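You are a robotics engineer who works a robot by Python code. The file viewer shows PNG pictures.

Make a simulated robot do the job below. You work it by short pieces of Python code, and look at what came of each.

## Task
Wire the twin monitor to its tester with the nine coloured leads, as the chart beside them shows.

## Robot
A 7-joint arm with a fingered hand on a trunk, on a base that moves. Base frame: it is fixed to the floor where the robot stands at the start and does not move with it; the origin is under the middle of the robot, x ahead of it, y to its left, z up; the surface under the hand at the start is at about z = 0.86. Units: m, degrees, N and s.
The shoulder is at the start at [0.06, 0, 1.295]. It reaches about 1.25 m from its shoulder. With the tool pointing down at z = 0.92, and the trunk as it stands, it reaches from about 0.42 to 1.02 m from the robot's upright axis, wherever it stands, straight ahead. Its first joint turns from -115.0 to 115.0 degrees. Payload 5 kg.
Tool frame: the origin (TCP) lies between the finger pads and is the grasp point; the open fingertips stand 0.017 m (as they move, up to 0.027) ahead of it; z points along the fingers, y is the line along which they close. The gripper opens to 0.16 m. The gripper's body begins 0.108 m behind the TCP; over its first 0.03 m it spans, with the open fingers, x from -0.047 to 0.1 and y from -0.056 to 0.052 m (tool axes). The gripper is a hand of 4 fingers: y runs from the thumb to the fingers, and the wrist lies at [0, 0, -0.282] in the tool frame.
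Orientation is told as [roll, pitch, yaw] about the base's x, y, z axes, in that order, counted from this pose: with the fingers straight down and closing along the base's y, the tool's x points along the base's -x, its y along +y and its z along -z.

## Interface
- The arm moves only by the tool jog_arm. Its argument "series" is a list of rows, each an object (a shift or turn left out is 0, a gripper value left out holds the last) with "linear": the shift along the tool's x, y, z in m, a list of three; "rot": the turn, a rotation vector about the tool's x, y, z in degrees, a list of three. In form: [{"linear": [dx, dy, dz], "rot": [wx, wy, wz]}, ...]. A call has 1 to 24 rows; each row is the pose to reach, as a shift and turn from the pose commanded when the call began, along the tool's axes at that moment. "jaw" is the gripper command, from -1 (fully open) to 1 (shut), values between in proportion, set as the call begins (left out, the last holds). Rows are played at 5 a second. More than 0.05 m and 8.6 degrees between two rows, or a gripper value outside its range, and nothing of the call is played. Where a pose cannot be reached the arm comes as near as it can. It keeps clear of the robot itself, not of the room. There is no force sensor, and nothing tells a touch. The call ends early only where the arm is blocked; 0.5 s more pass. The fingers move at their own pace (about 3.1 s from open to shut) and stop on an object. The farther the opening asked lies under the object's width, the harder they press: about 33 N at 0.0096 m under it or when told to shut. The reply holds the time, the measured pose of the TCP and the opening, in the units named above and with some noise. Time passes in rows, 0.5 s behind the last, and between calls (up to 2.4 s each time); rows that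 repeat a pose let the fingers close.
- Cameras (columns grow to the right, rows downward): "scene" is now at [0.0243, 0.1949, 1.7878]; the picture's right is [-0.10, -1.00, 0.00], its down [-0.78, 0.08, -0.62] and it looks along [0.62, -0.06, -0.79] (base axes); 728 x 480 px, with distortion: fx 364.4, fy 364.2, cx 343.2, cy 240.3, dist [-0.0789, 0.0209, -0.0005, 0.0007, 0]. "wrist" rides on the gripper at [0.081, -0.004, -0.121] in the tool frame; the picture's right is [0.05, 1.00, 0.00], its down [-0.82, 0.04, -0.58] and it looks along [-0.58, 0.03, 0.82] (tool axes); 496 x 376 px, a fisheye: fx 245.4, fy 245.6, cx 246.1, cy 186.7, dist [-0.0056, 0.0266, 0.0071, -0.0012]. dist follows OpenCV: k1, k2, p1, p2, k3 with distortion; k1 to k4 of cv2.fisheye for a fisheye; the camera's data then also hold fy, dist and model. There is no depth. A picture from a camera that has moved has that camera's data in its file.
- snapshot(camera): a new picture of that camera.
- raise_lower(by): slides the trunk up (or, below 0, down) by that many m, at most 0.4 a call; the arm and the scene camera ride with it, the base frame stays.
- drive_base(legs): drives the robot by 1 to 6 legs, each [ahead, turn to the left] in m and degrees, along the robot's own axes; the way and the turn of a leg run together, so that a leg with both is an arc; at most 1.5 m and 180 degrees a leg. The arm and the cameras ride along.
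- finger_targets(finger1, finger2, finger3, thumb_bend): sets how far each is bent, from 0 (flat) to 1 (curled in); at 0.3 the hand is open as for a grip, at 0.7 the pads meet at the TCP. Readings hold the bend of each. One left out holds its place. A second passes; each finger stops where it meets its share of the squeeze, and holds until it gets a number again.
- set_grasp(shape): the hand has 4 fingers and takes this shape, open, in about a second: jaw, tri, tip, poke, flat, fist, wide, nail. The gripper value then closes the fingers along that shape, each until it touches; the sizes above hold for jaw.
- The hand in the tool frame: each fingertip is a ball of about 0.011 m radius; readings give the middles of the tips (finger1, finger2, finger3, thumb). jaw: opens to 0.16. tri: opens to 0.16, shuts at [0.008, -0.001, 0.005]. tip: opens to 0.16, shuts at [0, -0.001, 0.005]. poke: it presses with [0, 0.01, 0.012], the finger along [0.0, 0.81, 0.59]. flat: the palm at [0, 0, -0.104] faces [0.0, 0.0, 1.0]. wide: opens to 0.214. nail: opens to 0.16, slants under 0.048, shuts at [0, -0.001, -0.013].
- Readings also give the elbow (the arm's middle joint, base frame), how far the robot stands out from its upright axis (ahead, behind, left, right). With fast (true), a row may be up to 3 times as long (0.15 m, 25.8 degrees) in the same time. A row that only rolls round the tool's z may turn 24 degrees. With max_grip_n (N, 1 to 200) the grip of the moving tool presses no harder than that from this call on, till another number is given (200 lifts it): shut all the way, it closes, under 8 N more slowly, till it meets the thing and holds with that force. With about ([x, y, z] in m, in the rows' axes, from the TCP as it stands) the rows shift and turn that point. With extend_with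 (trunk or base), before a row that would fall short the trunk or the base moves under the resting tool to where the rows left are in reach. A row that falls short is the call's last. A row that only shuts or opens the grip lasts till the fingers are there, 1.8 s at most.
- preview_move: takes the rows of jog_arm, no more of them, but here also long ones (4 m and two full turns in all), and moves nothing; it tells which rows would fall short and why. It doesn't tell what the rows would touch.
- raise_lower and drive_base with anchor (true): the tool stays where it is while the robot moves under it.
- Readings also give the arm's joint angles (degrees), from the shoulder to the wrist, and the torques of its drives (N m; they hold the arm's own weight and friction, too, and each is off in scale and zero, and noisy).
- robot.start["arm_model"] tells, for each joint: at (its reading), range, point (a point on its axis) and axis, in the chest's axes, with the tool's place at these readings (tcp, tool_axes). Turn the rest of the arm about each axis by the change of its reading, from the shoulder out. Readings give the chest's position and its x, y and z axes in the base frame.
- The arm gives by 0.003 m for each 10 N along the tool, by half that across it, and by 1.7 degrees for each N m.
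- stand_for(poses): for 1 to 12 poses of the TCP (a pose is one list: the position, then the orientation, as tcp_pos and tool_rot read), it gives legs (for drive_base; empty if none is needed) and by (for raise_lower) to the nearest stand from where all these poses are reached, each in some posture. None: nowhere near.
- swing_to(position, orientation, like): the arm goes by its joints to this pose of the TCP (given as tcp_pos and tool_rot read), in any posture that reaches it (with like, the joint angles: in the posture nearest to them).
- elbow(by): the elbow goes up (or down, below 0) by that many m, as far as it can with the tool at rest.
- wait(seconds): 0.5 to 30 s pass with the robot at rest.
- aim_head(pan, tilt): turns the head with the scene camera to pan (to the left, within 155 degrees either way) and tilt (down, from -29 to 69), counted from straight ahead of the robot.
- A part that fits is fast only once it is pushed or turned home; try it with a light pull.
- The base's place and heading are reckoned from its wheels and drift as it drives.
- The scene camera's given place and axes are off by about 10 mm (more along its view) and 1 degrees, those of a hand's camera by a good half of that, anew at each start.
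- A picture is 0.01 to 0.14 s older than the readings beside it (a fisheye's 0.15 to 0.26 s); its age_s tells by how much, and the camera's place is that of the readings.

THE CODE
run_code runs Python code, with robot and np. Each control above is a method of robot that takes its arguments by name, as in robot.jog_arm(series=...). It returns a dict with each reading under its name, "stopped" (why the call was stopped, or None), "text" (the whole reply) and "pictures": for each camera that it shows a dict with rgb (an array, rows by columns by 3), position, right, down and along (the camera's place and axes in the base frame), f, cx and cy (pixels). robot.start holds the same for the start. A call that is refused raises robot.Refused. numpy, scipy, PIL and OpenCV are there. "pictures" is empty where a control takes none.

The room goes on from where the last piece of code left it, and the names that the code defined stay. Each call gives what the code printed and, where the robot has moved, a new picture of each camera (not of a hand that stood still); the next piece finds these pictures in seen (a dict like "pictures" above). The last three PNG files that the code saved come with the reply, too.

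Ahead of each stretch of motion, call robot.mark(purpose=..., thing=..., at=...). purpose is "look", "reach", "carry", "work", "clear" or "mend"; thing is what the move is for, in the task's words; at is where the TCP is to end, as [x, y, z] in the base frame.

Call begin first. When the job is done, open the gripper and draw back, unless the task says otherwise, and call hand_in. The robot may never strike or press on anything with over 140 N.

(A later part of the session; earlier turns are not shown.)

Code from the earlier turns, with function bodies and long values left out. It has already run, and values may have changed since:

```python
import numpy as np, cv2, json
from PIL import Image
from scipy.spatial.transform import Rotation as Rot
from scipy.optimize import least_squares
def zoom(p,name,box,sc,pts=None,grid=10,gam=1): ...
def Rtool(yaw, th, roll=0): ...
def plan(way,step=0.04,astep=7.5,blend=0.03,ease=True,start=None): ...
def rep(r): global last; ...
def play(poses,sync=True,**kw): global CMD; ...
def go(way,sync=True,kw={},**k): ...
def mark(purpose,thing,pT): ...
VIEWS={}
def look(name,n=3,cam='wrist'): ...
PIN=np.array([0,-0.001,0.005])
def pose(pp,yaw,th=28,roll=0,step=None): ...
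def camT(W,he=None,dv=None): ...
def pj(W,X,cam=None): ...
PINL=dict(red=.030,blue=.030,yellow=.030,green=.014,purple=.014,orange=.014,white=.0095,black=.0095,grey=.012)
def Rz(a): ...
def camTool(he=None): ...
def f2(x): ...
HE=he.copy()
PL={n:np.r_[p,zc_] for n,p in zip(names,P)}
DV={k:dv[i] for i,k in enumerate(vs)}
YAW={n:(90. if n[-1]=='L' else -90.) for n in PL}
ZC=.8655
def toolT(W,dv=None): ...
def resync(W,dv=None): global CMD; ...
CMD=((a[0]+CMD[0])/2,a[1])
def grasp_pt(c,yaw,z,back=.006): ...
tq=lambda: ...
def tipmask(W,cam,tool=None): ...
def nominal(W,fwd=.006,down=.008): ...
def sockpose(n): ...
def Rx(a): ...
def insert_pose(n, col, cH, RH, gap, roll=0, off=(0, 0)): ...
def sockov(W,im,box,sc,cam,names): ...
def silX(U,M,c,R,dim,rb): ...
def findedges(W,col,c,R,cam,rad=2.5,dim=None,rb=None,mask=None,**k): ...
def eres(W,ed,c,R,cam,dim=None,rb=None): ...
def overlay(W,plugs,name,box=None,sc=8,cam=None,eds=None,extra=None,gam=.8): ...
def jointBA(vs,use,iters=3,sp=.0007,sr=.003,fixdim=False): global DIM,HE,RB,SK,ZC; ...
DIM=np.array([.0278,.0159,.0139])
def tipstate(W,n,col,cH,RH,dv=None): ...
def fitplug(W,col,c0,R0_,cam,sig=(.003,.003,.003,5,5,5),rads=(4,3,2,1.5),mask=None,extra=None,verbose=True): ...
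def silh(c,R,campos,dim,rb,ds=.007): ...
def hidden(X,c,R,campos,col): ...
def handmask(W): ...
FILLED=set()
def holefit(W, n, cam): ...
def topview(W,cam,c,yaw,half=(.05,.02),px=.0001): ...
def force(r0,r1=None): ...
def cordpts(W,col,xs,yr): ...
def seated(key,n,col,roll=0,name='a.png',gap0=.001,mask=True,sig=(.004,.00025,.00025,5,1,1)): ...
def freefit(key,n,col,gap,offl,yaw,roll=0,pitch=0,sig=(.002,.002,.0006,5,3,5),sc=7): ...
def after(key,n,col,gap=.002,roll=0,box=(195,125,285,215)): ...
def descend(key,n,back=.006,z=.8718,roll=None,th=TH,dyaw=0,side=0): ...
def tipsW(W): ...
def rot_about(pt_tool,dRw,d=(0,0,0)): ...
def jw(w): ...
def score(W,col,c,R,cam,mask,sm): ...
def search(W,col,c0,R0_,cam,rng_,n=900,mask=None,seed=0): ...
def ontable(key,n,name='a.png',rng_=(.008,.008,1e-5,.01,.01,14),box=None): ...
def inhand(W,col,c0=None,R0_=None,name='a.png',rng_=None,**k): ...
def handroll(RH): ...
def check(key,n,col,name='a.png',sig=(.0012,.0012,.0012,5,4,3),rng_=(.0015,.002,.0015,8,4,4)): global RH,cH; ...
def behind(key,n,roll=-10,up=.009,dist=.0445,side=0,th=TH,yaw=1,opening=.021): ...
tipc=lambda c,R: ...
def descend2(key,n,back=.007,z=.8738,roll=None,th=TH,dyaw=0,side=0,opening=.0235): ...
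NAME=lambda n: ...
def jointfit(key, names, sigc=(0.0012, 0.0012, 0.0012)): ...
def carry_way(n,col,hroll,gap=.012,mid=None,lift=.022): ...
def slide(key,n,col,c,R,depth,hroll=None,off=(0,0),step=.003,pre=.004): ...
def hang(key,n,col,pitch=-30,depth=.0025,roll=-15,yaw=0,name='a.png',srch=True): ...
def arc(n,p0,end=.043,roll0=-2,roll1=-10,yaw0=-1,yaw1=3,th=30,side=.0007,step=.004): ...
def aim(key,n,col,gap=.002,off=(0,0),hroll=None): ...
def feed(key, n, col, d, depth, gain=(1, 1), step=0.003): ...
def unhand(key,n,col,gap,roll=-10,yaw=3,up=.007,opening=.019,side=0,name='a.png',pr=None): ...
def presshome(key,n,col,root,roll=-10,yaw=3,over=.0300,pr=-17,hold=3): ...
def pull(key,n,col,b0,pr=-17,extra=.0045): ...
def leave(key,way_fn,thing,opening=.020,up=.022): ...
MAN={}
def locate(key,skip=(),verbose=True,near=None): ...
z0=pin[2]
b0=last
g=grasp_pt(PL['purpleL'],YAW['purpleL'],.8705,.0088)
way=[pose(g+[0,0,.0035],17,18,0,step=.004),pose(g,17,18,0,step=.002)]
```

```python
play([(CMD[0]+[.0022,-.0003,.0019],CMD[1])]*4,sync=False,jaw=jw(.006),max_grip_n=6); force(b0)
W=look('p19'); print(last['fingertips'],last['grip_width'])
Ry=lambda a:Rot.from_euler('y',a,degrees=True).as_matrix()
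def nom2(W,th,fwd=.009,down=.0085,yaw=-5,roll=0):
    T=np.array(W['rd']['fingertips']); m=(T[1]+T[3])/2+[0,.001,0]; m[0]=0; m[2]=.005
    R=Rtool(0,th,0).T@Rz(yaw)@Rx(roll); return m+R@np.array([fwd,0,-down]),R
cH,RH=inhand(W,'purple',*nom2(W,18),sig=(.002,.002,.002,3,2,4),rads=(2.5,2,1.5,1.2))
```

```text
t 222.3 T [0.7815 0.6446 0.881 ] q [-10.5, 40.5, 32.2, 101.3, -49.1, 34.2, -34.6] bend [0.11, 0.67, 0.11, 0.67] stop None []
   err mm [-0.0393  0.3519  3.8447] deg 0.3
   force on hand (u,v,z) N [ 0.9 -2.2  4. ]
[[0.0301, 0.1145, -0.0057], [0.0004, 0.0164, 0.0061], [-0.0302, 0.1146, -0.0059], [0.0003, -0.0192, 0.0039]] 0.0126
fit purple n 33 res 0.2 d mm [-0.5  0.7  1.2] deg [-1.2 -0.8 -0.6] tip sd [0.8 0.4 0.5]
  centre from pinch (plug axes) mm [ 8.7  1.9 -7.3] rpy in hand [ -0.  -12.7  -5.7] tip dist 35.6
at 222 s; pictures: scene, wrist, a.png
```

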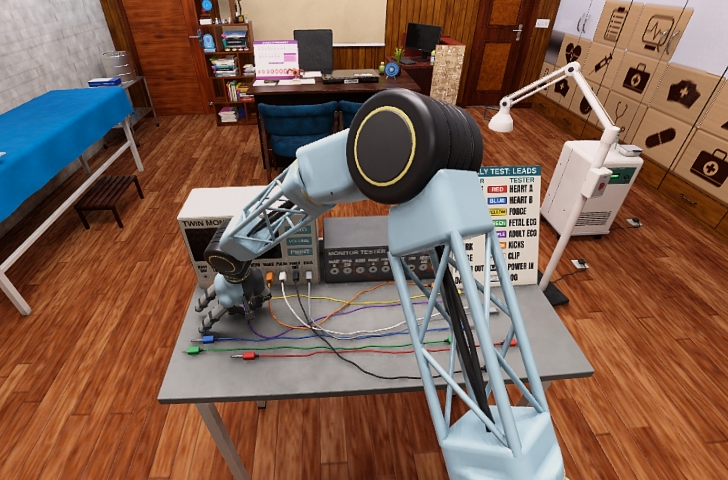

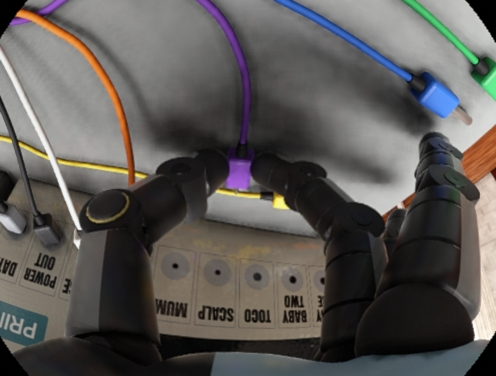

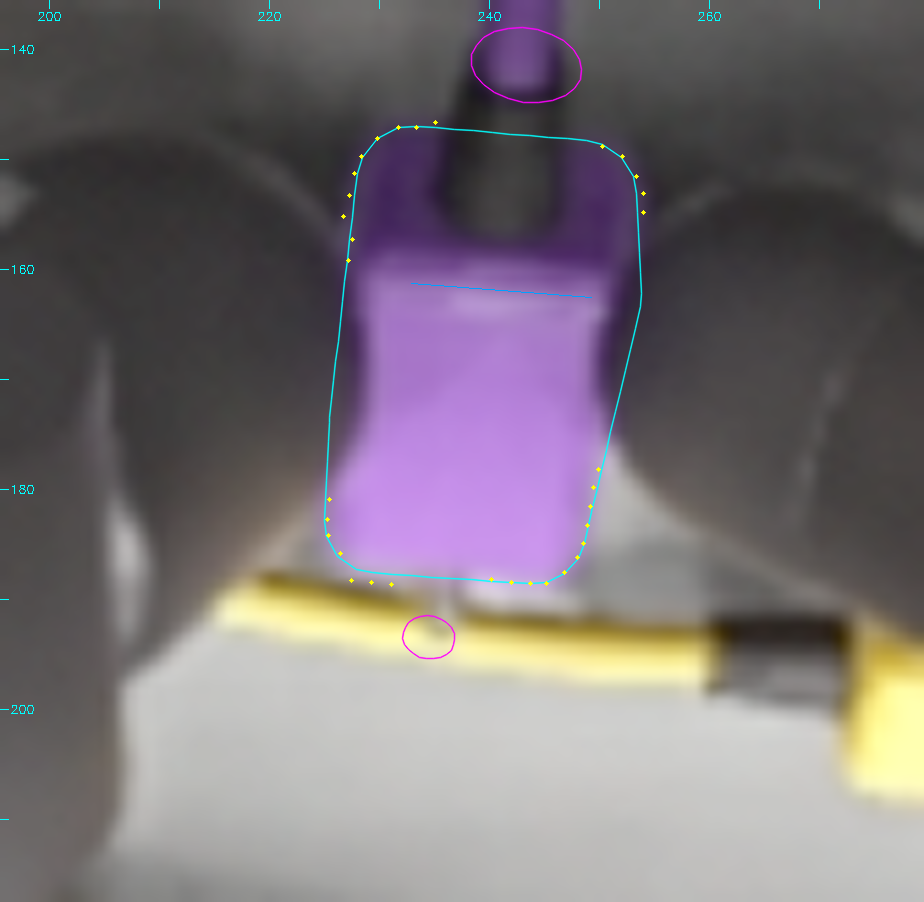

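```python
way=carry_way('M4','purple',-14,gap=.006,lift=.025,mid=[])
way[-2]=(way[-2][0]+[-.005,0,0],way[-2][1],.02)
mark('carry','purple lead, monitor plug',way[-1][0])
go(way,sync=False)
d,e=check('p20','M4','purple',sig=(.0012,.0012,.0012,4,4,3))
```

```text
t 224.8 T [0.8295 0.6219 0.9234] q [-17.7, 43.0, 27.0, 87.5, -46.9, 55.4, -31.2] bend [0.15, 0.67, 0.13, 0.67] stop None []
   err mm [-0.9579 -0.8965  0.4159] deg 0.32
locate ['M3', 'T0'] dv [ 0.2  0.5 -0.5  1.4  1.1  3.5] res px 0.05
tool-CMD [ 0.1 -0.2 -0.6] 0.35 tips [[0.0298, 0.1083, -0.0032], [-0.0001, 0.0174, 0.007], [-0.0297, 0.1105, -0.0039], [-0.0003, -0.0184, 0.0037]]
fit purple n 35 res 0.1 d mm [ 1.2 -0.4 -0.9] deg [-0.7  1.2 -1.7] tip sd [0.7 0.3 0.4]
  centre from pinch (plug axes) mm [ 8.5  1.  -7.7] rpy in hand [  2.8 -13.1  -5.2] tip dist 35.8
tip - socket (in,left,up) mm [-5.5  0.6 -1.2] roll,pitch,yaw [-11.1  -0.    0.8] body gap 19.5
at 225 s; pictures: scene, wrist, a.png
```

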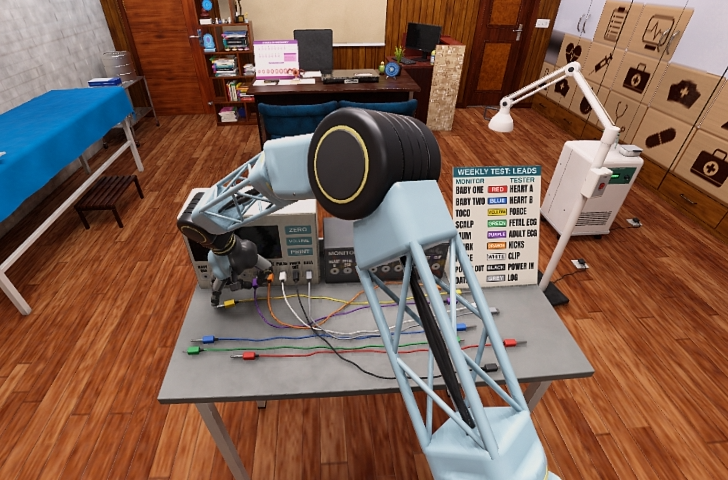

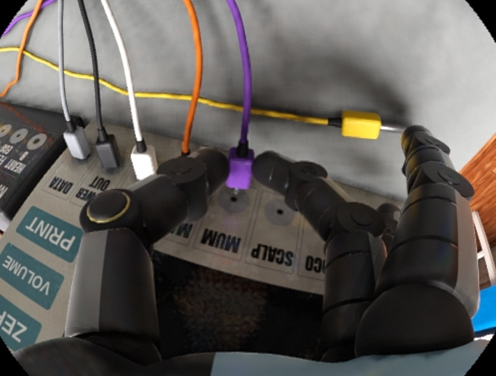

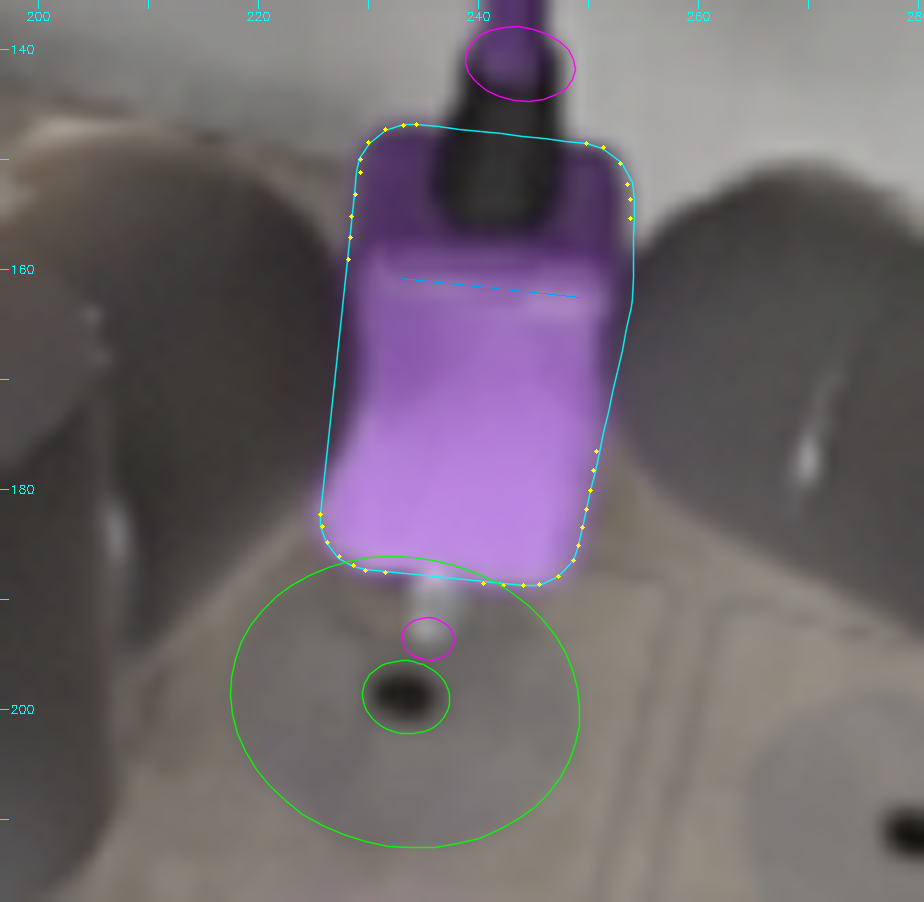

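```python
def step_to(n,col,d,gap,gain=(1,1),step=.003):
    s,Rs_=sockpose(n); mv=Rs_@np.array([-gap-d[0],-d[1]*gain[0],-d[2]*gain[1]]); b0=last
    mark('carry',col+' lead, '+('monitor' if n[0]=='M' else 'tester')+' plug',CMD[0]+mv)
    go([(CMD[0]+mv,CMD[1],step)],sync=False); force(b0); return b0
def check2(key,n,col,**k):
    d,e=check(key,n,col,sig=(.0006,.0006,.0006,2,1.5,1.5),rng_=None,**k)
    W=VIEWS[key]; cam=camT(W,HE,DV[key]); u,v=pj(W,sockpose(n)[0],cam)[0]; print('hole px',round(u,1),round(v,1)); u,v=int(u),int(v)
    zoom(W,'b.png',(u-22,v-22,u+22,v+18),16,gam=.7,grid=2*5); return d,e
b0=step_to('M4','purple',d,.0012)
d,e=check2('p21','M4','purple')
```

```text
t 225.8 T [0.8346 0.6214 0.925 ] q [-17.5, 43.2, 27.0, 86.8, -46.8, 55.6, -31.6] bend [0.15, 0.67, 0.14, 0.67] stop None []
   err mm [-0.178  -0.6619  0.7765] deg 0.24
   force on hand (u,v,z) N [ 0.6 -0.6 -1. ]
locate [] dv [0. 0. 0. 0. 0. 0.] res px None
tool-CMD [1.7 0.2 0.6] 0.1 tips [[0.03, 0.1103, -0.0046], [-0.0001, 0.0174, 0.007], [-0.0297, 0.1105, -0.0039], [-0.0003, -0.0184, 0.0037]]
fit purple n 35 res 0.1 d mm [ 0.2 -0.  -0.2] deg [ 0.2 -0.1  0.3] tip sd [0.4 0.3 0.4]
  centre from pinch (plug axes) mm [ 8.8  0.9 -8. ] rpy in hand [  2.9 -13.3  -4.9] tip dist 35.8
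tip - socket (in,left,up) mm [0.7 0.4 1.1] roll,pitch,yaw [-10.9  -0.2   0.9] body gap 13.3
hole px 235.6 191.8
at 226 s; pictures: scene, wrist, a.png, b.png
```

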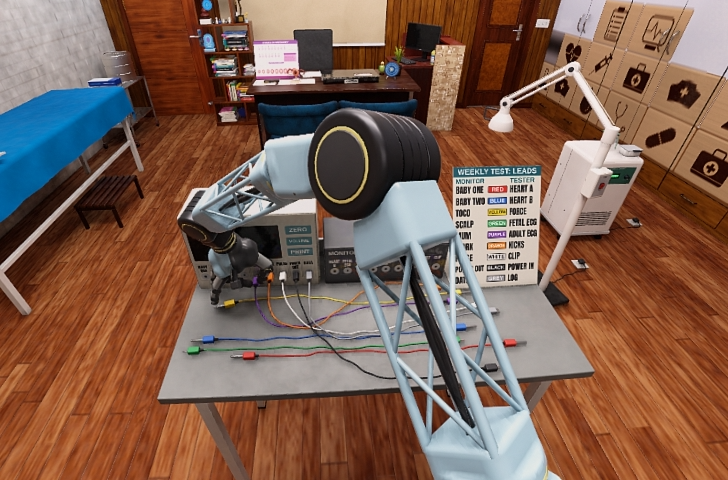

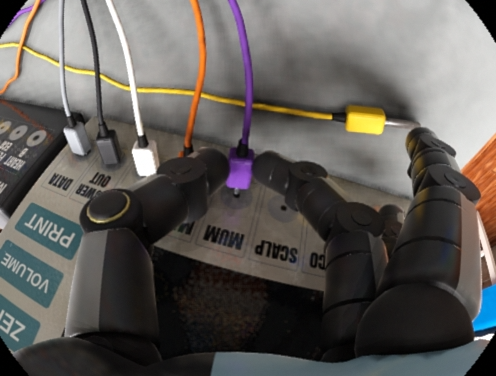

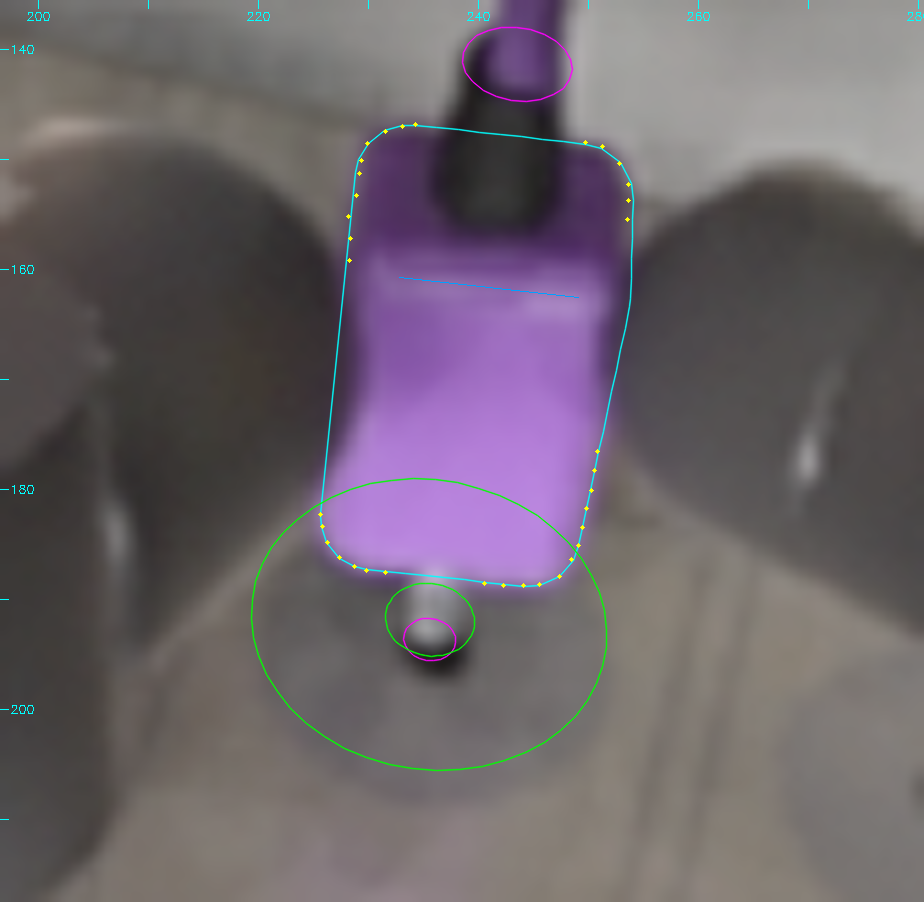

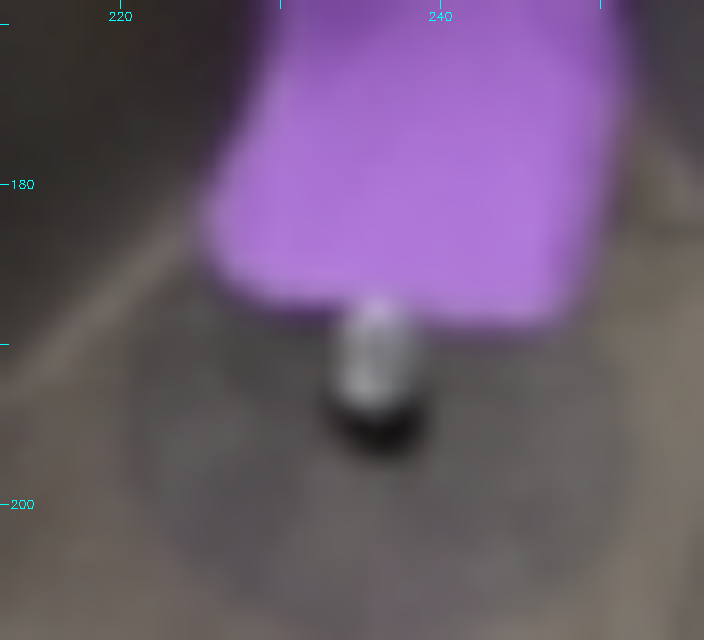

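```python
def hp(W,sig):
    g=np.log(W['rgb'].astype(np.float32).mean(2)+12); a=cv2.GaussianBlur(g,(0,0),sig)-cv2.GaussianBlur(g,(0,0),sig*2+2.5)
    return a/np.sqrt(cv2.GaussianBlur(a*a,(0,0),7)+.02**2)
def occl(key):
    W=VIEWS[key]; m=cv2.dilate(handmask(W),np.ones((15,15),np.uint8)); cam=camT(W,HE,DV.get(key))
    m[120:205,215:265]=1; m[335:]=1; m[230:,:160]|=(np.arange(160)>55).astype(np.uint8)[None]; m[195:,305:480]=1; m[120:230,395:480]=1
    for n in FILLED:
        s_,R_=sockpose(n); P=np.array([[a,b,c] for a in(0,-.045) for b in(-.012,.012) for c in(-.012,.012)]+[[-.07,0,-.04],[-.05,.005,-.04],[-.05,-.005,-.04]])@R_.T+s_
        if ((P-cam[0])@cam[1][:,2]).min()>0.005: q=pj(W,P,cam); cv2.fillConvexPoly(m,cv2.convexHull(q.round().astype(np.int32)),1)
    yy,xx=np.mgrid[:376,:496]; m[np.hypot(xx-246,yy-187)>240]=1
    return m
def panelpts(px=.0012):
    out=[]
    for n,v0,v1,z1 in(('M4',-.163,.160,.13),('T4',-.158,.158,.078)):
        s_,R_=sockpose(n); a,b=np.meshgrid(np.arange(v0,v1,px),np.arange(-.02,z1,px)); out.append(s_+a.reshape(-1,1)*R_[:,1]+b.reshape(-1,1)*R_[:,2])
    return np.vstack(out)
PPTS=panelpts()
def bil(im,uv): return cv2.remap(im,uv[:,0].astype(np.float32)[None],uv[:,1].astype(np.float32)[None],cv2.INTER_LINEAR)[0]
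from scipy.ndimage import map_coordinates
def reloc(key,ref,verbose=True):
    W=VIEWS[key]; V=VIEWS[ref]; cr=camT(V,HE,DV[ref]); c0=camT(W); X=PPTS
    d=X-cr[0]; X=X[(d[:,0]/np.linalg.norm(d,axis=1)>.45)&(d@cr[1][:,2]>0.02)]
    a=pj(V,X,cr); b=pj(W,X,c0); ok=np.ones(len(X),bool); DV.setdefault(key,np.zeros(6))
    for q,k in((a,ref),(b,key)):
        ok&=(q[:,0]>6)&(q[:,0]<489)&(q[:,1]>6)&(q[:,1]<369); ii=np.clip(q.round().astype(int),0,[495,375]); ok&=occl(k)[ii[:,1],ii[:,0]]==0
    X,a=X[ok],a[ok]; dv=np.zeros(6); sm=lambda im,q:map_coordinates(im,[q[:,1],q[:,0]],order=1,mode='nearest')
    for sig in(2.5,1.4,.8):
        A=hp(V,sig); B=hp(W,sig); gy,gx=np.gradient(A); g=sm(np.hypot(gx,gy),a); i=np.argsort(-g)[:2500]; Xi=X[i]; t=sm(A,a[i])
        def F(x):
            z=(sm(B,pj(W,Xi,camT(W,HE,x)))-t)/.35; return np.r_[z/(1+z*z)**.25*.35,x[:3]/.001,x[3:]/.004]
        r=least_squares(F,dv,x_scale=.001,diff_step=None,jac=lambda x:np.array([(F(x+e*5e-5)-F(x-e*5e-5))/1e-4 for e in np.eye(6)]).T,max_nfev=15); dv=r.x
    DV[key]=dv; cc=np.corrcoef(sm(B,pj(W,Xi,camT(W,HE,dv))),t)[0,1]; W['ob']=[0]*9
    if verbose: print('reloc',key,'on',ref,'n',len(Xi),'corr',round(cc,2),'dv',(dv*1000).round(1))
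    return dv
MAN['p20']={'M4':(233.1,198.7)}; locate('p20'); print(tipstate(VIEWS['p20'],'M4','purple',cH,RH,DV['p20']))
dv=reloc('p21','p20'); W=VIEWS['p21']; print(pj(W,sockpose('M4')[0],camT(W,HE,dv))); d,e=tipstate(W,'M4','purple',cH,RH,dv)
im=W['rgb'].copy(); im[occl('p21')>0]//=3; Image.fromarray(im).resize((992,752)).save('a.png')
```

```text
locate ['M4', 'M3', 'T0'] dv [ 0.3  0.7 -0.5  1.3  1.   3.1] res px 0.09
tip - socket (in,left,up) mm [-5.2  0.9 -1.4] roll,pitch,yaw [-10.8  -0.1   1.1] body gap 19.2
(array([-0.0052,  0.0009, -0.0014]), array([-10.843 ,  -0.0938,   1.0997]))
reloc p21 on p20 n 2500 corr 0.86 dv [-1.6 -1.5 -1.5  0.7  0.1  3.3]
[[236.0729 194.9126]]
tip - socket (in,left,up) mm [-0.8 -0.6 -0.4] roll,pitch,yaw [-10.9  -0.2   1.1] body gap 14.8
at 226 s; pictures: a.png
```

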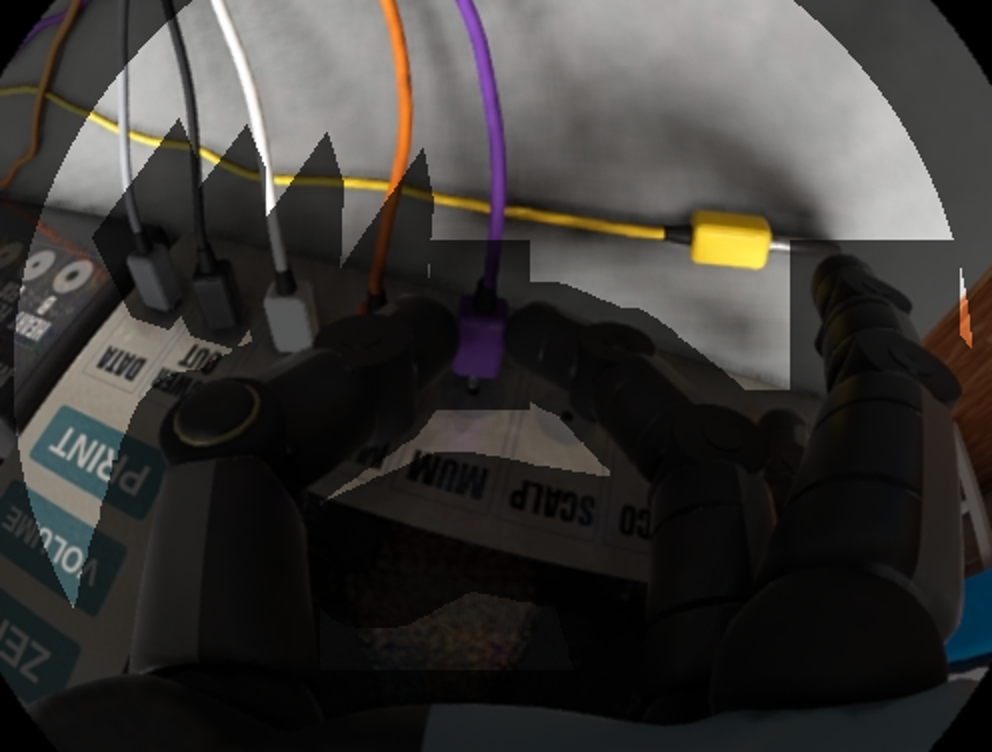

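```python
FREE=np.zeros((376,496),np.uint8)
for poly in([(165,250),(200,226),(215,208),(265,208),(295,218),(312,250),(318,300),(318,335),(165,335)],
            [(0,0),(213,0),(213,142),(175,146),(150,165),(110,180),(80,195),(70,235),(58,335),(0,335)],
            [(265,0),(395,0),(395,195),(380,195),(335,165),(320,152),(280,143),(265,143)]):
    cv2.fillPoly(FREE,[np.array(poly,np.int32)],1)
def occl(key):
    W=VIEWS[key]; m=(1-FREE).astype(np.uint8); cam=camT(W,HE,DV.get(key))
    for n in list(FILLED)+W.get('also',[]):
        s_,R_=sockpose(n); P=np.array([[a,b,c] for a in(0,-.045) for b in(-.012,.012) for c in(-.012,.012)])@R_.T+s_
        if ((P-cam[0])@cam[1][:,2]).min()>0.005: q=pj(W,P,cam); cv2.fillConvexPoly(m,cv2.convexHull(q.round().astype(np.int32)),1)
    yy,xx=np.mgrid[:376,:496]; m[np.hypot(xx-246,yy-187)>240]=1
    return m
def panelpts(px=.001):
    out=[]
    for n,v0,v1,z1 in(('M4',-.163,.160,.055),('M4',-.163,-.10,.14),('T4',-.158,.158,.078)):
        s_,R_=sockpose(n); a,b=np.meshgrid(np.arange(v0,v1,px),np.arange(-.02,z1,px)); out.append(s_+a.reshape(-1,1)*R_[:,1]+b.reshape(-1,1)*R_[:,2])
    return np.vstack(out)
PPTS=panelpts()
dv=reloc('p21','p20'); d,e=tipstate(VIEWS['p21'],'M4','purple',cH,RH,dv)
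def held(key,ref,n,col,name='a.png'):
    global cH,RH
    W=look(key); dv=reloc(key,ref); a=toolT(W,dv)
    cH,RH=inhand(W,col,cH,RH,sig=(.0008,.0008,.0008,2,2,2),name=None,rads=(2.5,2,1.5)); d,e=tipstate(W,n,col,cH,RH,dv); print('   tool-CMD',((a[0]-CMD[0])*1000).round(1))
    overlay(W,[(col,cH,RH)],name,(205,130,275,215),10,camTool(),[findedges(W,col,cH,RH,camTool(),1.5,mask=tipmask(W,None))],extra=(camT(W,HE,dv),[n]),gam=.6); return d,e
b0=last
play([(CMD[0]+[.0005,-d[1]*.9,-d[2]*.7],CMD[1]),(CMD[0]+[.0025,-d[1]*.9,-d[2]*.7],CMD[1]),(CMD[0]+[.0045,-d[1]*.9,-d[2]*.7],CMD[1])],sync=False); force(b0)
d,e=held('p22','p20','M4','purple')
```

```text
reloc p21 on p20 n 2500 corr 0.98 dv [-1.4 -1.7 -1.1  1.6  1.7  3.8]
tip - socket (in,left,up) mm [-0.9 -0.6 -0.3] roll,pitch,yaw [-10.8  -0.1   1.1] body gap 14.9
t 226.7 T [0.8377 0.6221 0.926 ] q [-17.5, 43.6, 26.9, 86.2, -46.7, 55.8, -32.0] bend [0.15, 0.67, 0.14, 0.67] stop None []
   err mm [-1.5786 -0.5413  1.5849] deg 0.28
   force on hand (u,v,z) N [-1.3 -0.5 -0.7]
reloc p22 on p20 n 2500 corr 0.98 dv [-1.4 -1.6 -0.7  2.2  0.   0.7]
fit purple n 35 res 0.1 d mm [ 0.3  0.  -0.3] deg [-0.3 -0.4  0. ] tip sd [0.5 0.3 0.4]
  centre from pinch (plug axes) mm [ 9.   1.  -8.3] rpy in hand [  2.6 -13.6  -4.9] tip dist 35.8
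tip - socket (in,left,up) mm [2.2 0.6 0.5] roll,pitch,yaw [-11.1  -0.5   1.2] body gap 11.8
   tool-CMD [-1.6 -0.3 -0.1]
at 227 s; pictures: scene, wrist, a.png
```

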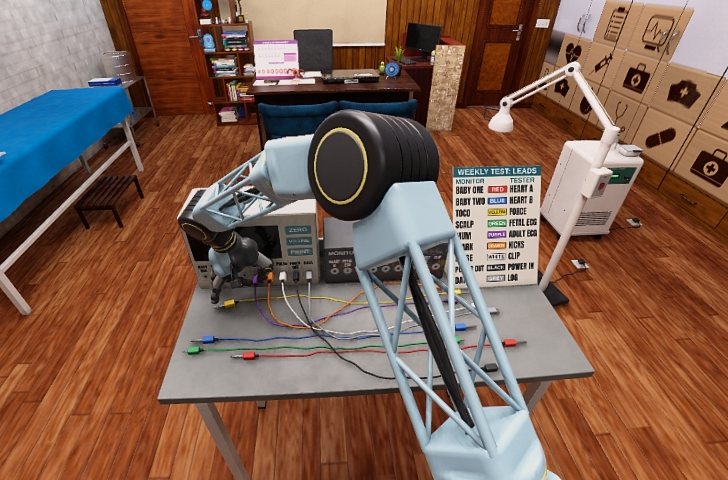

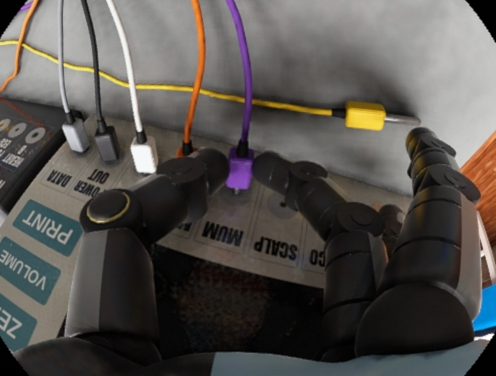

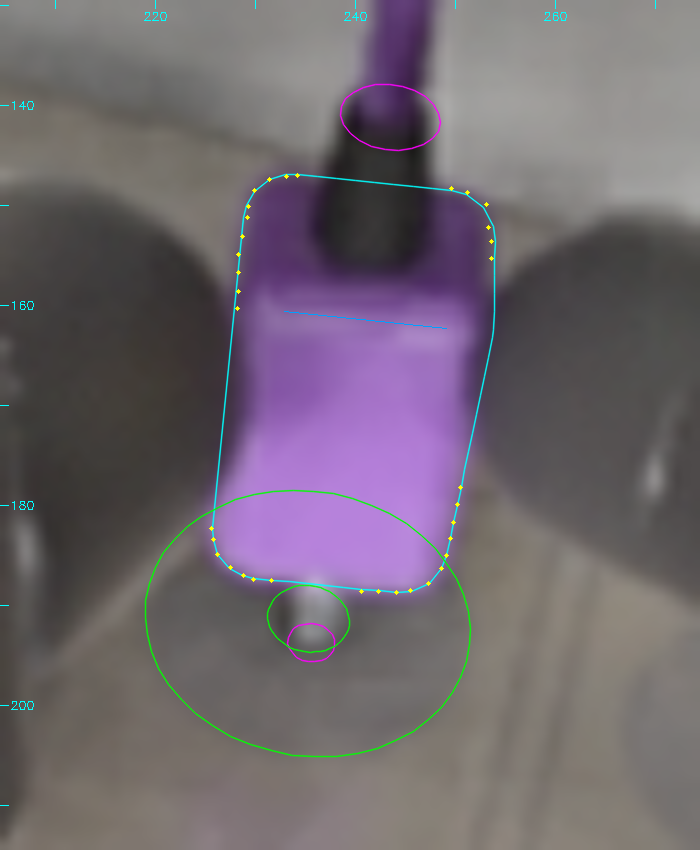

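```python
play([(CMD[0]+[.0013,-.0002,-.0003],CMD[1]),(CMD[0]+[.0026,-.0003,-.0004],CMD[1])],sync=False); force(b0)
d,e=held('p23','p20','M4','purple')
```

```text
t 227.6 T [0.8398 0.623  0.9261] q [-16.9, 44.0, 28.0, 85.8, -47.5, 56.4, -31.8] bend [0.15, 0.67, 0.14, 0.67] stop None []
   err mm [-2.0596  0.6586  2.0849] deg 0.32
   force on hand (u,v,z) N [-3.1 -1.   1.1]
reloc p23 on p20 n 2500 corr 0.98 dv [ 0.4 -1.3 -1.   0.7 -0.7  2.3]
fit purple n 35 res 0.12 d mm [-0.  -0.3 -0.7] deg [-0.8 -0.5 -1.5] tip sd [0.5 0.3 0.4]
  centre from pinch (plug axes) mm [ 8.9  1.1 -9.1] rpy in hand [  2.2 -14.   -6.4] tip dist 35.8
tip - socket (in,left,up) mm [ 5.1 -0.   0.1] roll,pitch,yaw [-11.9  -1.2  -0.2] body gap 8.9
   tool-CMD [-1.2  0.4  0.3]
at 228 s; pictures: scene, wrist, a.png
```

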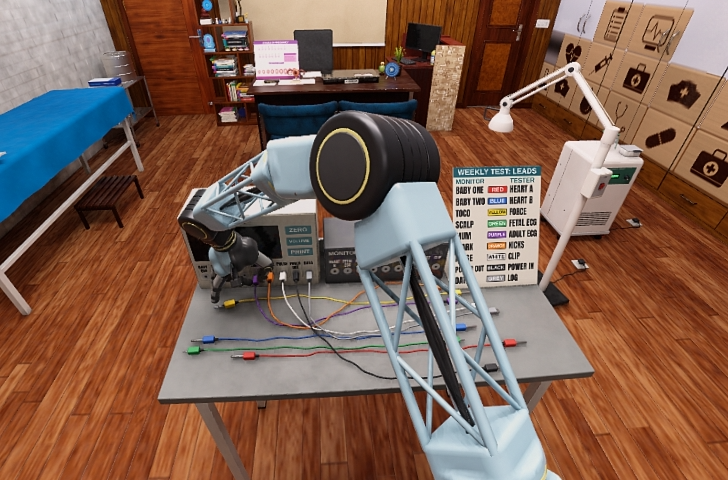

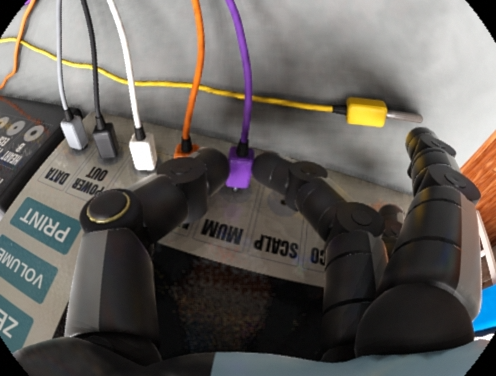

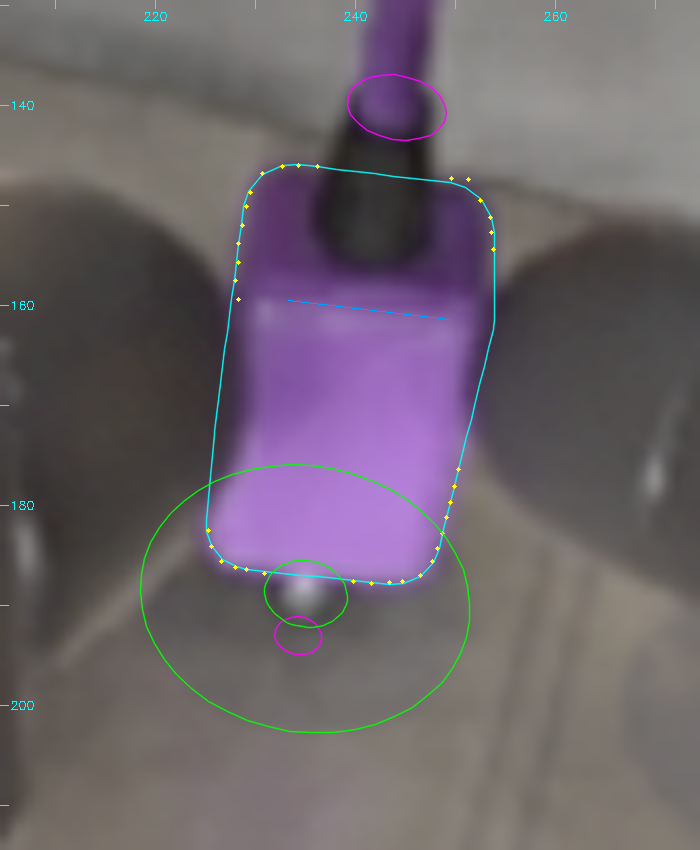

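```python
play([(CMD[0]+[.002,-.0001,-.0005],CMD[1]),(CMD[0]+[.004,-.0002,-.0009],CMD[1])],sync=False); force(b0)
d,e=held('p24','p20','M4','purple',name='b.png')
def unhand(key,ref,n,col,gap,roll=-10,yaw=3,up=.007,opening=.019,side=0,name='a.png',pr=None,th=26):
    s,Rs_=sockpose(n); a=toolT(VIEWS[key],DV[key]); dfl=a[0]-CMD[0]; pin=a[0]+a[1]@PIN
    rel=(CMD[0]+[min(0,dfl[0])*.7,0,0],CMD[1]); offs=np.array([0,dfl[1],dfl[2]])*.7
    w1=(rel[0]+[-.012,0,0],rel[1],.006); w2=pose(s+[-(gap+.028+.0125),side+(pin[1]-s[1])*.3,up]-offs,yaw,th,roll,step=.006)
    mark('reach',col+' lead, '+('monitor' if n[0]=='M' else 'tester')+' plug',w2[0])
    play([rel]+plan([w1,w2],start=rel),sync=False,jaw=jw(opening),max_grip_n=30)
    k=key+'u'; W=look(k); dv=reloc(k,ref); a=toolT(W,dv); print('pinch-socket',((a[0]+a[1]@PIN-s)*1000).round(1),'tool-CMD',((a[0]-CMD[0])*1000).round(1))
    return hang(k,n,col,pitch=-5,depth=PINL[col]-gap,roll=pr if pr is not None else roll-6,name=name)
if d[0]>.007: xh,root=unhand('p24','p20','M4','purple',PINL['purple']-d[0],pr=e[0])
```

```text
t 228.5 T [0.8437 0.6218 0.9236] q [-16.8, 44.4, 28.0, 85.2, -47.5, 56.5, -32.1] bend [0.26, 0.67, 0.25, 0.67] stop None []
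   err mm [-2.1464 -0.3771  0.4849] deg 0.32
   force on hand (u,v,z) N [-4.7 -0.8  1. ]
reloc p24 on p20 n 2500 corr 0.98 dv [ 0.4 -1.1 -0.1  3.2  0.2  1.4]
fit purple n 33 res 0.13 d mm [ 0.4 -0.1  0. ] deg [ 0.9 -1.9 -0.1] tip sd [0.5 0.3 0.4]
  centre from pinch (plug axes) mm [ 9.2  1.5 -9.9] rpy in hand [  3.2 -15.9  -6.6] tip dist 34.5
tip - socket (in,left,up) mm [9.5 0.  0.2] roll,pitch,yaw [-11.   -3.    0.1] body gap 4.5
   tool-CMD [-1.2  0.5  0.3]
t 231.0 T [0.8247 0.6223 0.9216] q [-20.5, 38.8, 22.7, 96.6, -57.0, 44.2, -17.1] bend [0.11, 0.65, 0.1, 0.65] stop None []
   err mm [-2.1765  0.7043 -0.388 ] deg 0.25
reloc p24u on p20 n 2500 corr 0.97 dv [-0.2 -1.1  0.5  1.2 -0.2  1.7]
pinch-socket [-46.1   0.4   6.1] tool-CMD [-1.   0.5 -0.7]
  hang: pin in 9.3 mm, roll -12.7 pitch -3.1 yaw 0.3 off [ 0.1 -0.1] cord root - socket [-41.5   0.3  -2.3] n 52
at 231 s; pictures: scene, wrist, b.png, a.png
```

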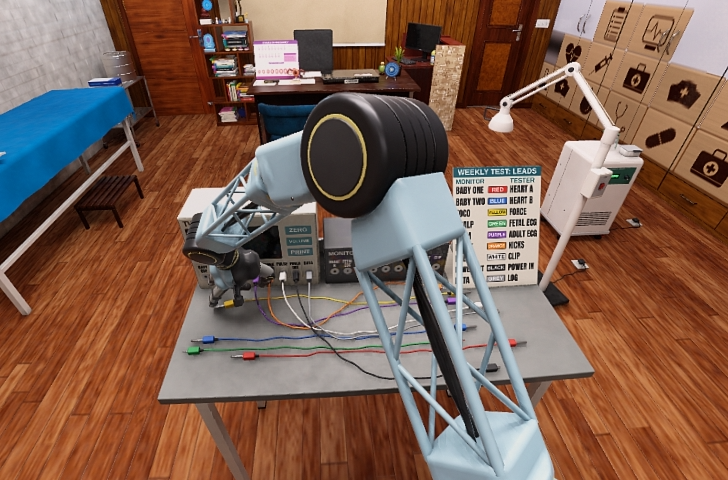

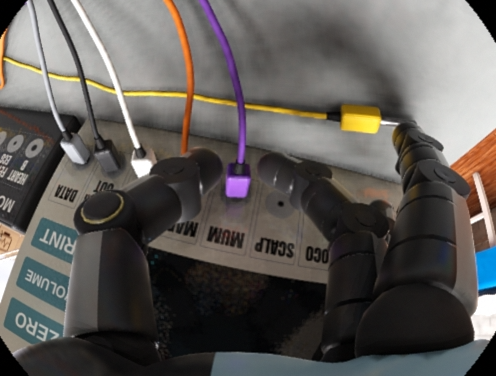

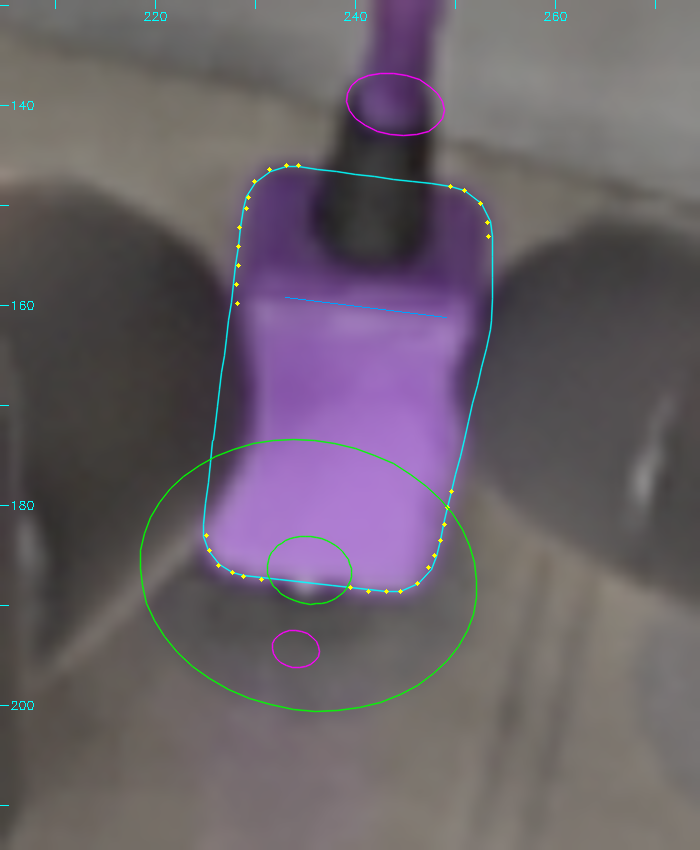

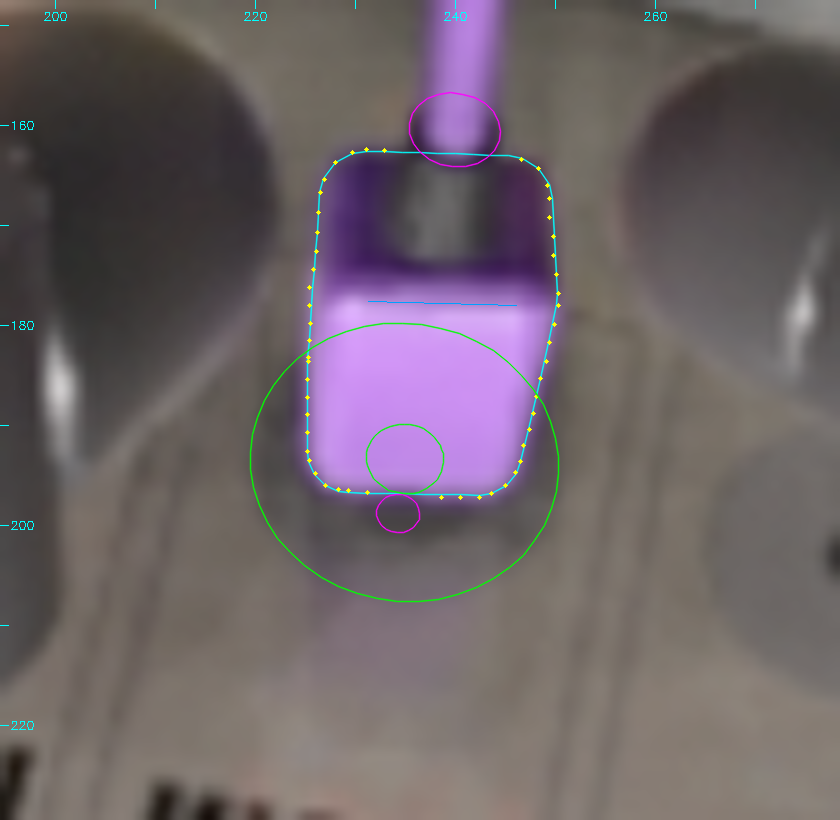

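```python
REF={}
def after(key,n,col,gap=.002,roll=0,box=(195,135,285,225)):
    W=look(key); dv=reloc(key,REF[n],verbose=False); a=toolT(W,dv); T=last['fingertips']
    print('   tool-CMD',((a[0]-CMD[0])*1000).round(1),'pinch-socket',((a[0]+a[1]@PIN-sockpose(n)[0])*1000).round(1),'tips',round((T[1][1]-T[3][1])*1000,1))
    cam=camT(W,HE,dv); s,Rs_=sockpose(n); c0=s-Rs_[:,0]*(DIM[0]/2+gap)
    c,R,ed=fitplug(W,col,c0,Rs_@Rx(roll),cam,sig=(.003,.0008,.0003,5,1,3),mask=tipmask(W,None),rads=(3.5,2.5,1.5),verbose=False)
    f=Rs_.T@(c+R[:,0]*DIM[0]/2-s); print('  ',key,'front face (in,left,up)',(f*1000).round(1),'rpy',Rot.from_matrix(Rs_.T@R).as_euler('xyz',degrees=True).round(1)); W['ff']=f
    return overlay(W,[(col,c,R)],None,box,7,cam,[ed],extra=(cam,[n]),gam=.6)
def presshome(key,n,col,root,roll=-10,yaw=3,over=.0300,pr=-17,hold=3,th=26):
    s,Rs_=sockpose(n); a=toolT(VIEWS[key],DV[key]); dfl=(a[0]-CMD[0])*.7; nm=col+' lead, '+('monitor' if n[0]=='M' else 'tester')+' plug'
    q=root+[-.0012,.0005,-.0005]-dfl*[.5,1,1]; w=pose(q,yaw,th,roll,step=.004); b0=last
    mark('reach',nm,w[0]); po=plan([w],ease=False); play(po+[po[-1]]*max(0,hold+2-len(po)),sync=False,jaw=jw(.002),max_grip_n=6); force(b0)
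    d=s+[-over,.0008,-.0008]-dfl*[0,1,1]
    mid=np.r_[q[0]+.002,d[1],d[2]]
    mark('work',nm,pose(d,yaw,th,roll)[0]); go([pose(mid,yaw,th,roll,step=.003),pose(d,yaw,th,roll,step=.003)],sync=False,kw=dict(max_grip_n=12)); force(b0)
    im=after(key+'p',n,col,gap=0,roll=pr); Image.fromarray(im).save('a.png'); return b0
REF['M4']='p20'
b0=presshome('p24u','M4','purple',root,pr=-12)
```

```text
t 232.5 T [0.8284 0.6228 0.9147] q [-20.8, 39.5, 22.2, 96.2, -57.5, 43.9, -16.7] bend [0.13, 0.7, 0.13, 0.69] stop None []
   err mm [-1.2771  0.6106  1.8625] deg 0.2
   force on hand (u,v,z) N [-3.  -1.8  3.6]
t 233.9 T [0.8355 0.623  0.9177] q [-20.4, 40.1, 22.5, 94.8, -56.6, 44.5, -18.1] bend [0.24, 0.7, 0.27, 0.69] stop None []
   err mm [-6.4636  0.823   2.836 ] deg 0.38
   force on hand (u,v,z) N [-19.6  -6.8   5.9]
   tool-CMD [-6.7  0.6  0.7] pinch-socket [-36.7   1.    0.4] tips 23.3
   p24up front face (in,left,up) [0.2 0.2 0. ] rpy [-13.   -0.1  -0.4]
at 234 s; pictures: scene, wrist, a.png
```

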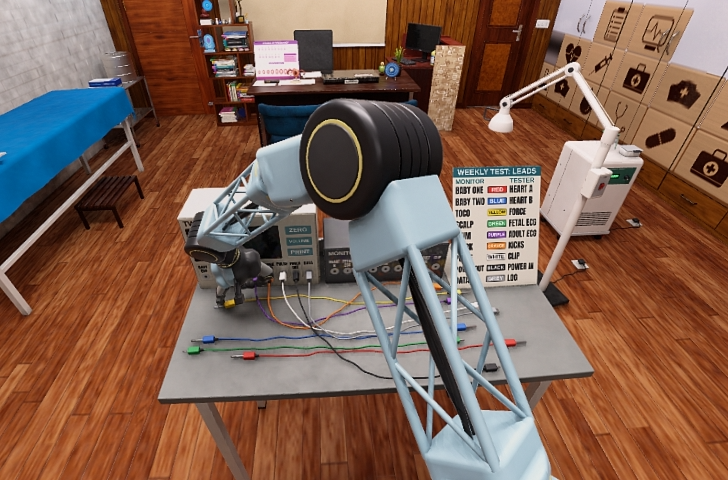

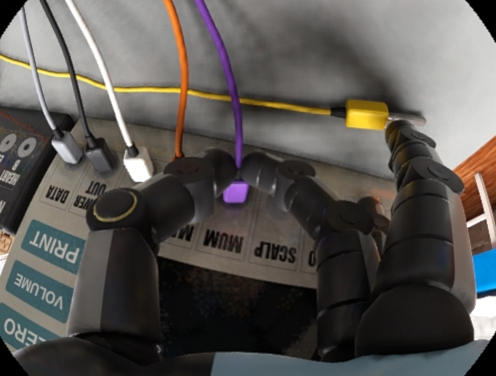

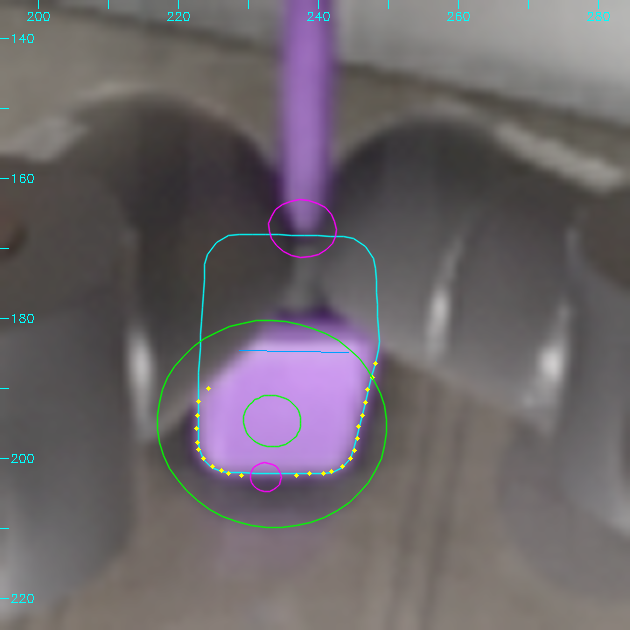

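```python
def pull(key,n,col,b0,pr=-17,extra=.0045):
    a=toolT(VIEWS[key],DV[key]); d=np.array([a[0][0]-CMD[0][0]-extra,0,0])
    mark('work',col+' lead, '+('monitor' if n[0]=='M' else 'tester')+' plug',CMD[0]+d)
    play([(CMD[0]+d*.55,CMD[1]),(CMD[0]+d,CMD[1]),(CMD[0]+d,CMD[1])],sync=False); F=force(b0)
    im=after(key+'q',n,col,gap=0,roll=pr); Image.fromarray(im).save('a.png'); return F
pull('p24up','M4','purple',b0,pr=-13)
```

```text
t 235.0 T [0.8319 0.6218 0.9167] q [-20.7, 39.6, 22.1, 95.8, -57.3, 43.8, -17.1] bend [0.26, 0.7, 0.27, 0.69] stop None []
   err mm [ 1.1331 -0.3186  1.836 ] deg 0.17
   force on hand (u,v,z) N [5.  0.  1.2]
   tool-CMD [ 2.7 -0.3 -0.1] pinch-socket [-38.5   0.1  -0.4] tips 23.3
   p24upq front face (in,left,up) [-0.4 -0.1  0.1] rpy [-12.5   0.1   0.6]
at 235 s; pictures: scene, wrist, a.png
```

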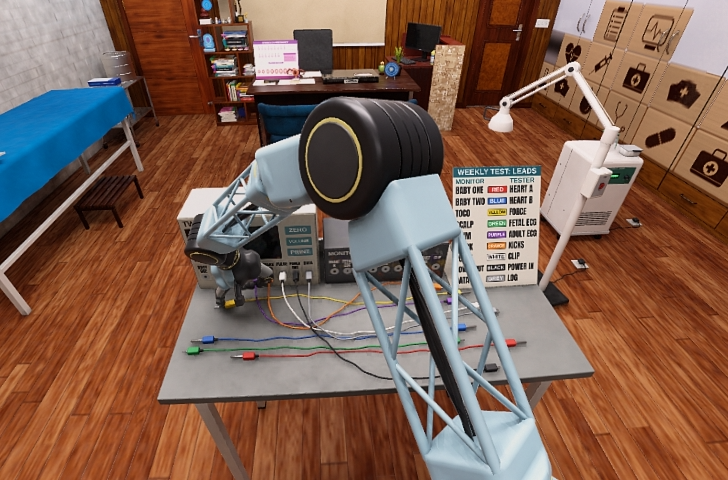

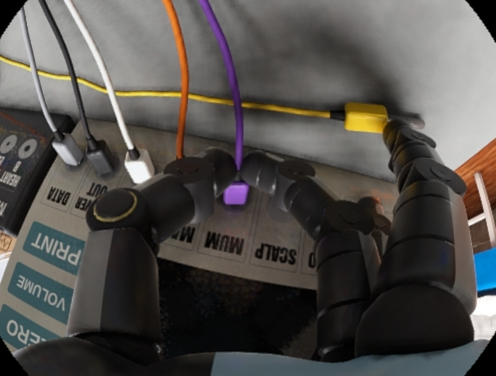

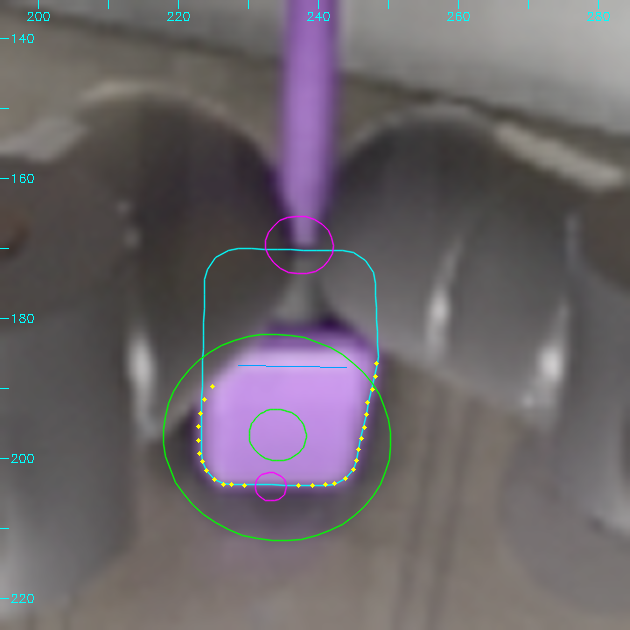

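```python
FILLED.add('M4'); TH=22; ROLLP=0
g=grasp_pt(PL['blueL'],YAW['blueL'],.8738+.014,.006)
leave('p24upq',[pose([.785,.655,.945],28,24,-2,step=.03),pose(g+[.004,-.004,.022],88,TH,0),pose(g,YAW['blueL']+3,TH,0,step=.015)],'blue lead, monitor plug')
W=look('b1'); locate('b1'); ontable('b1','yellowL',name=None); ontable('b1','greenL',name=None,rng_=(.003,.003,1e-5,.01,.01,4)); ontable('b1','redL',name=None,rng_=(.005,.005,1e-5,.01,.01,6)); ontable('b1','blueL');print(last['fingertips'])
```

```text
18 rows
t 239.0 T [0.689  0.7201 0.892 ] q [9.5, 58.0, 66.4, 100.5, -48.8, 44.3, -116.7] bend [0.02, 0.65, 0.01, 0.65] stop None []
   err mm [-3.1448  0.1425 -0.4359] deg 0.25
locate ['M0'] dv [ 0.4 -0.4  0.2  0.2 -1.2 -2.5] res px 0.04
fit yellow n 57 res 0.1 d mm [-1.2  1.1  1. ] deg [-0.4 -0.2 -2.6] tip sd [0.2 0.7 0.6]
   yellowL [0.8121 0.6927 0.8658] 107.0 pinch [0.6927 0.7227 0.8873] tool-CMD [-0.2  0.8 -0.5] 0.23
fit green n 11 res 0.05 d mm [-1.6  0.  -0.2] deg [-0.1  0.   0.9] tip sd [1.1 1.2 0.8]
   greenL [0.6614 0.757  0.8647] 88.0 pinch [0.6927 0.7227 0.8873] tool-CMD [-0.2  0.8 -0.5] 0.23
fit red n 47 res 0.05 d mm [-0.8 -0.6  0.7] deg [-0.3  0.1 -0.1] tip sd [0.1 0.5 0.7]
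   redL [0.6406 0.6193 0.8656] 89.2 pinch [0.6927 0.7227 0.8873] tool-CMD [-0.2  0.8 -0.5] 0.23
fit blue n 55 res 0.11 d mm [ 1.1 -0.4 -0.3] deg [ 0.  -0.1 -2.4] tip sd [0.5 0.2 0.5]
   blueL [0.6935 0.7279 0.8645] 92.6 pinch [0.6927 0.7227 0.8873] tool-CMD [-0.2  0.8 -0.5] 0.23
[[0.0299, 0.1237, -0.0146], [-0.0003, 0.021, 0.006], [-0.0306, 0.1255, -0.015], [0.0003, -0.0232, 0.0044]]
at 239 s; pictures: scene, wrist, a.png
```

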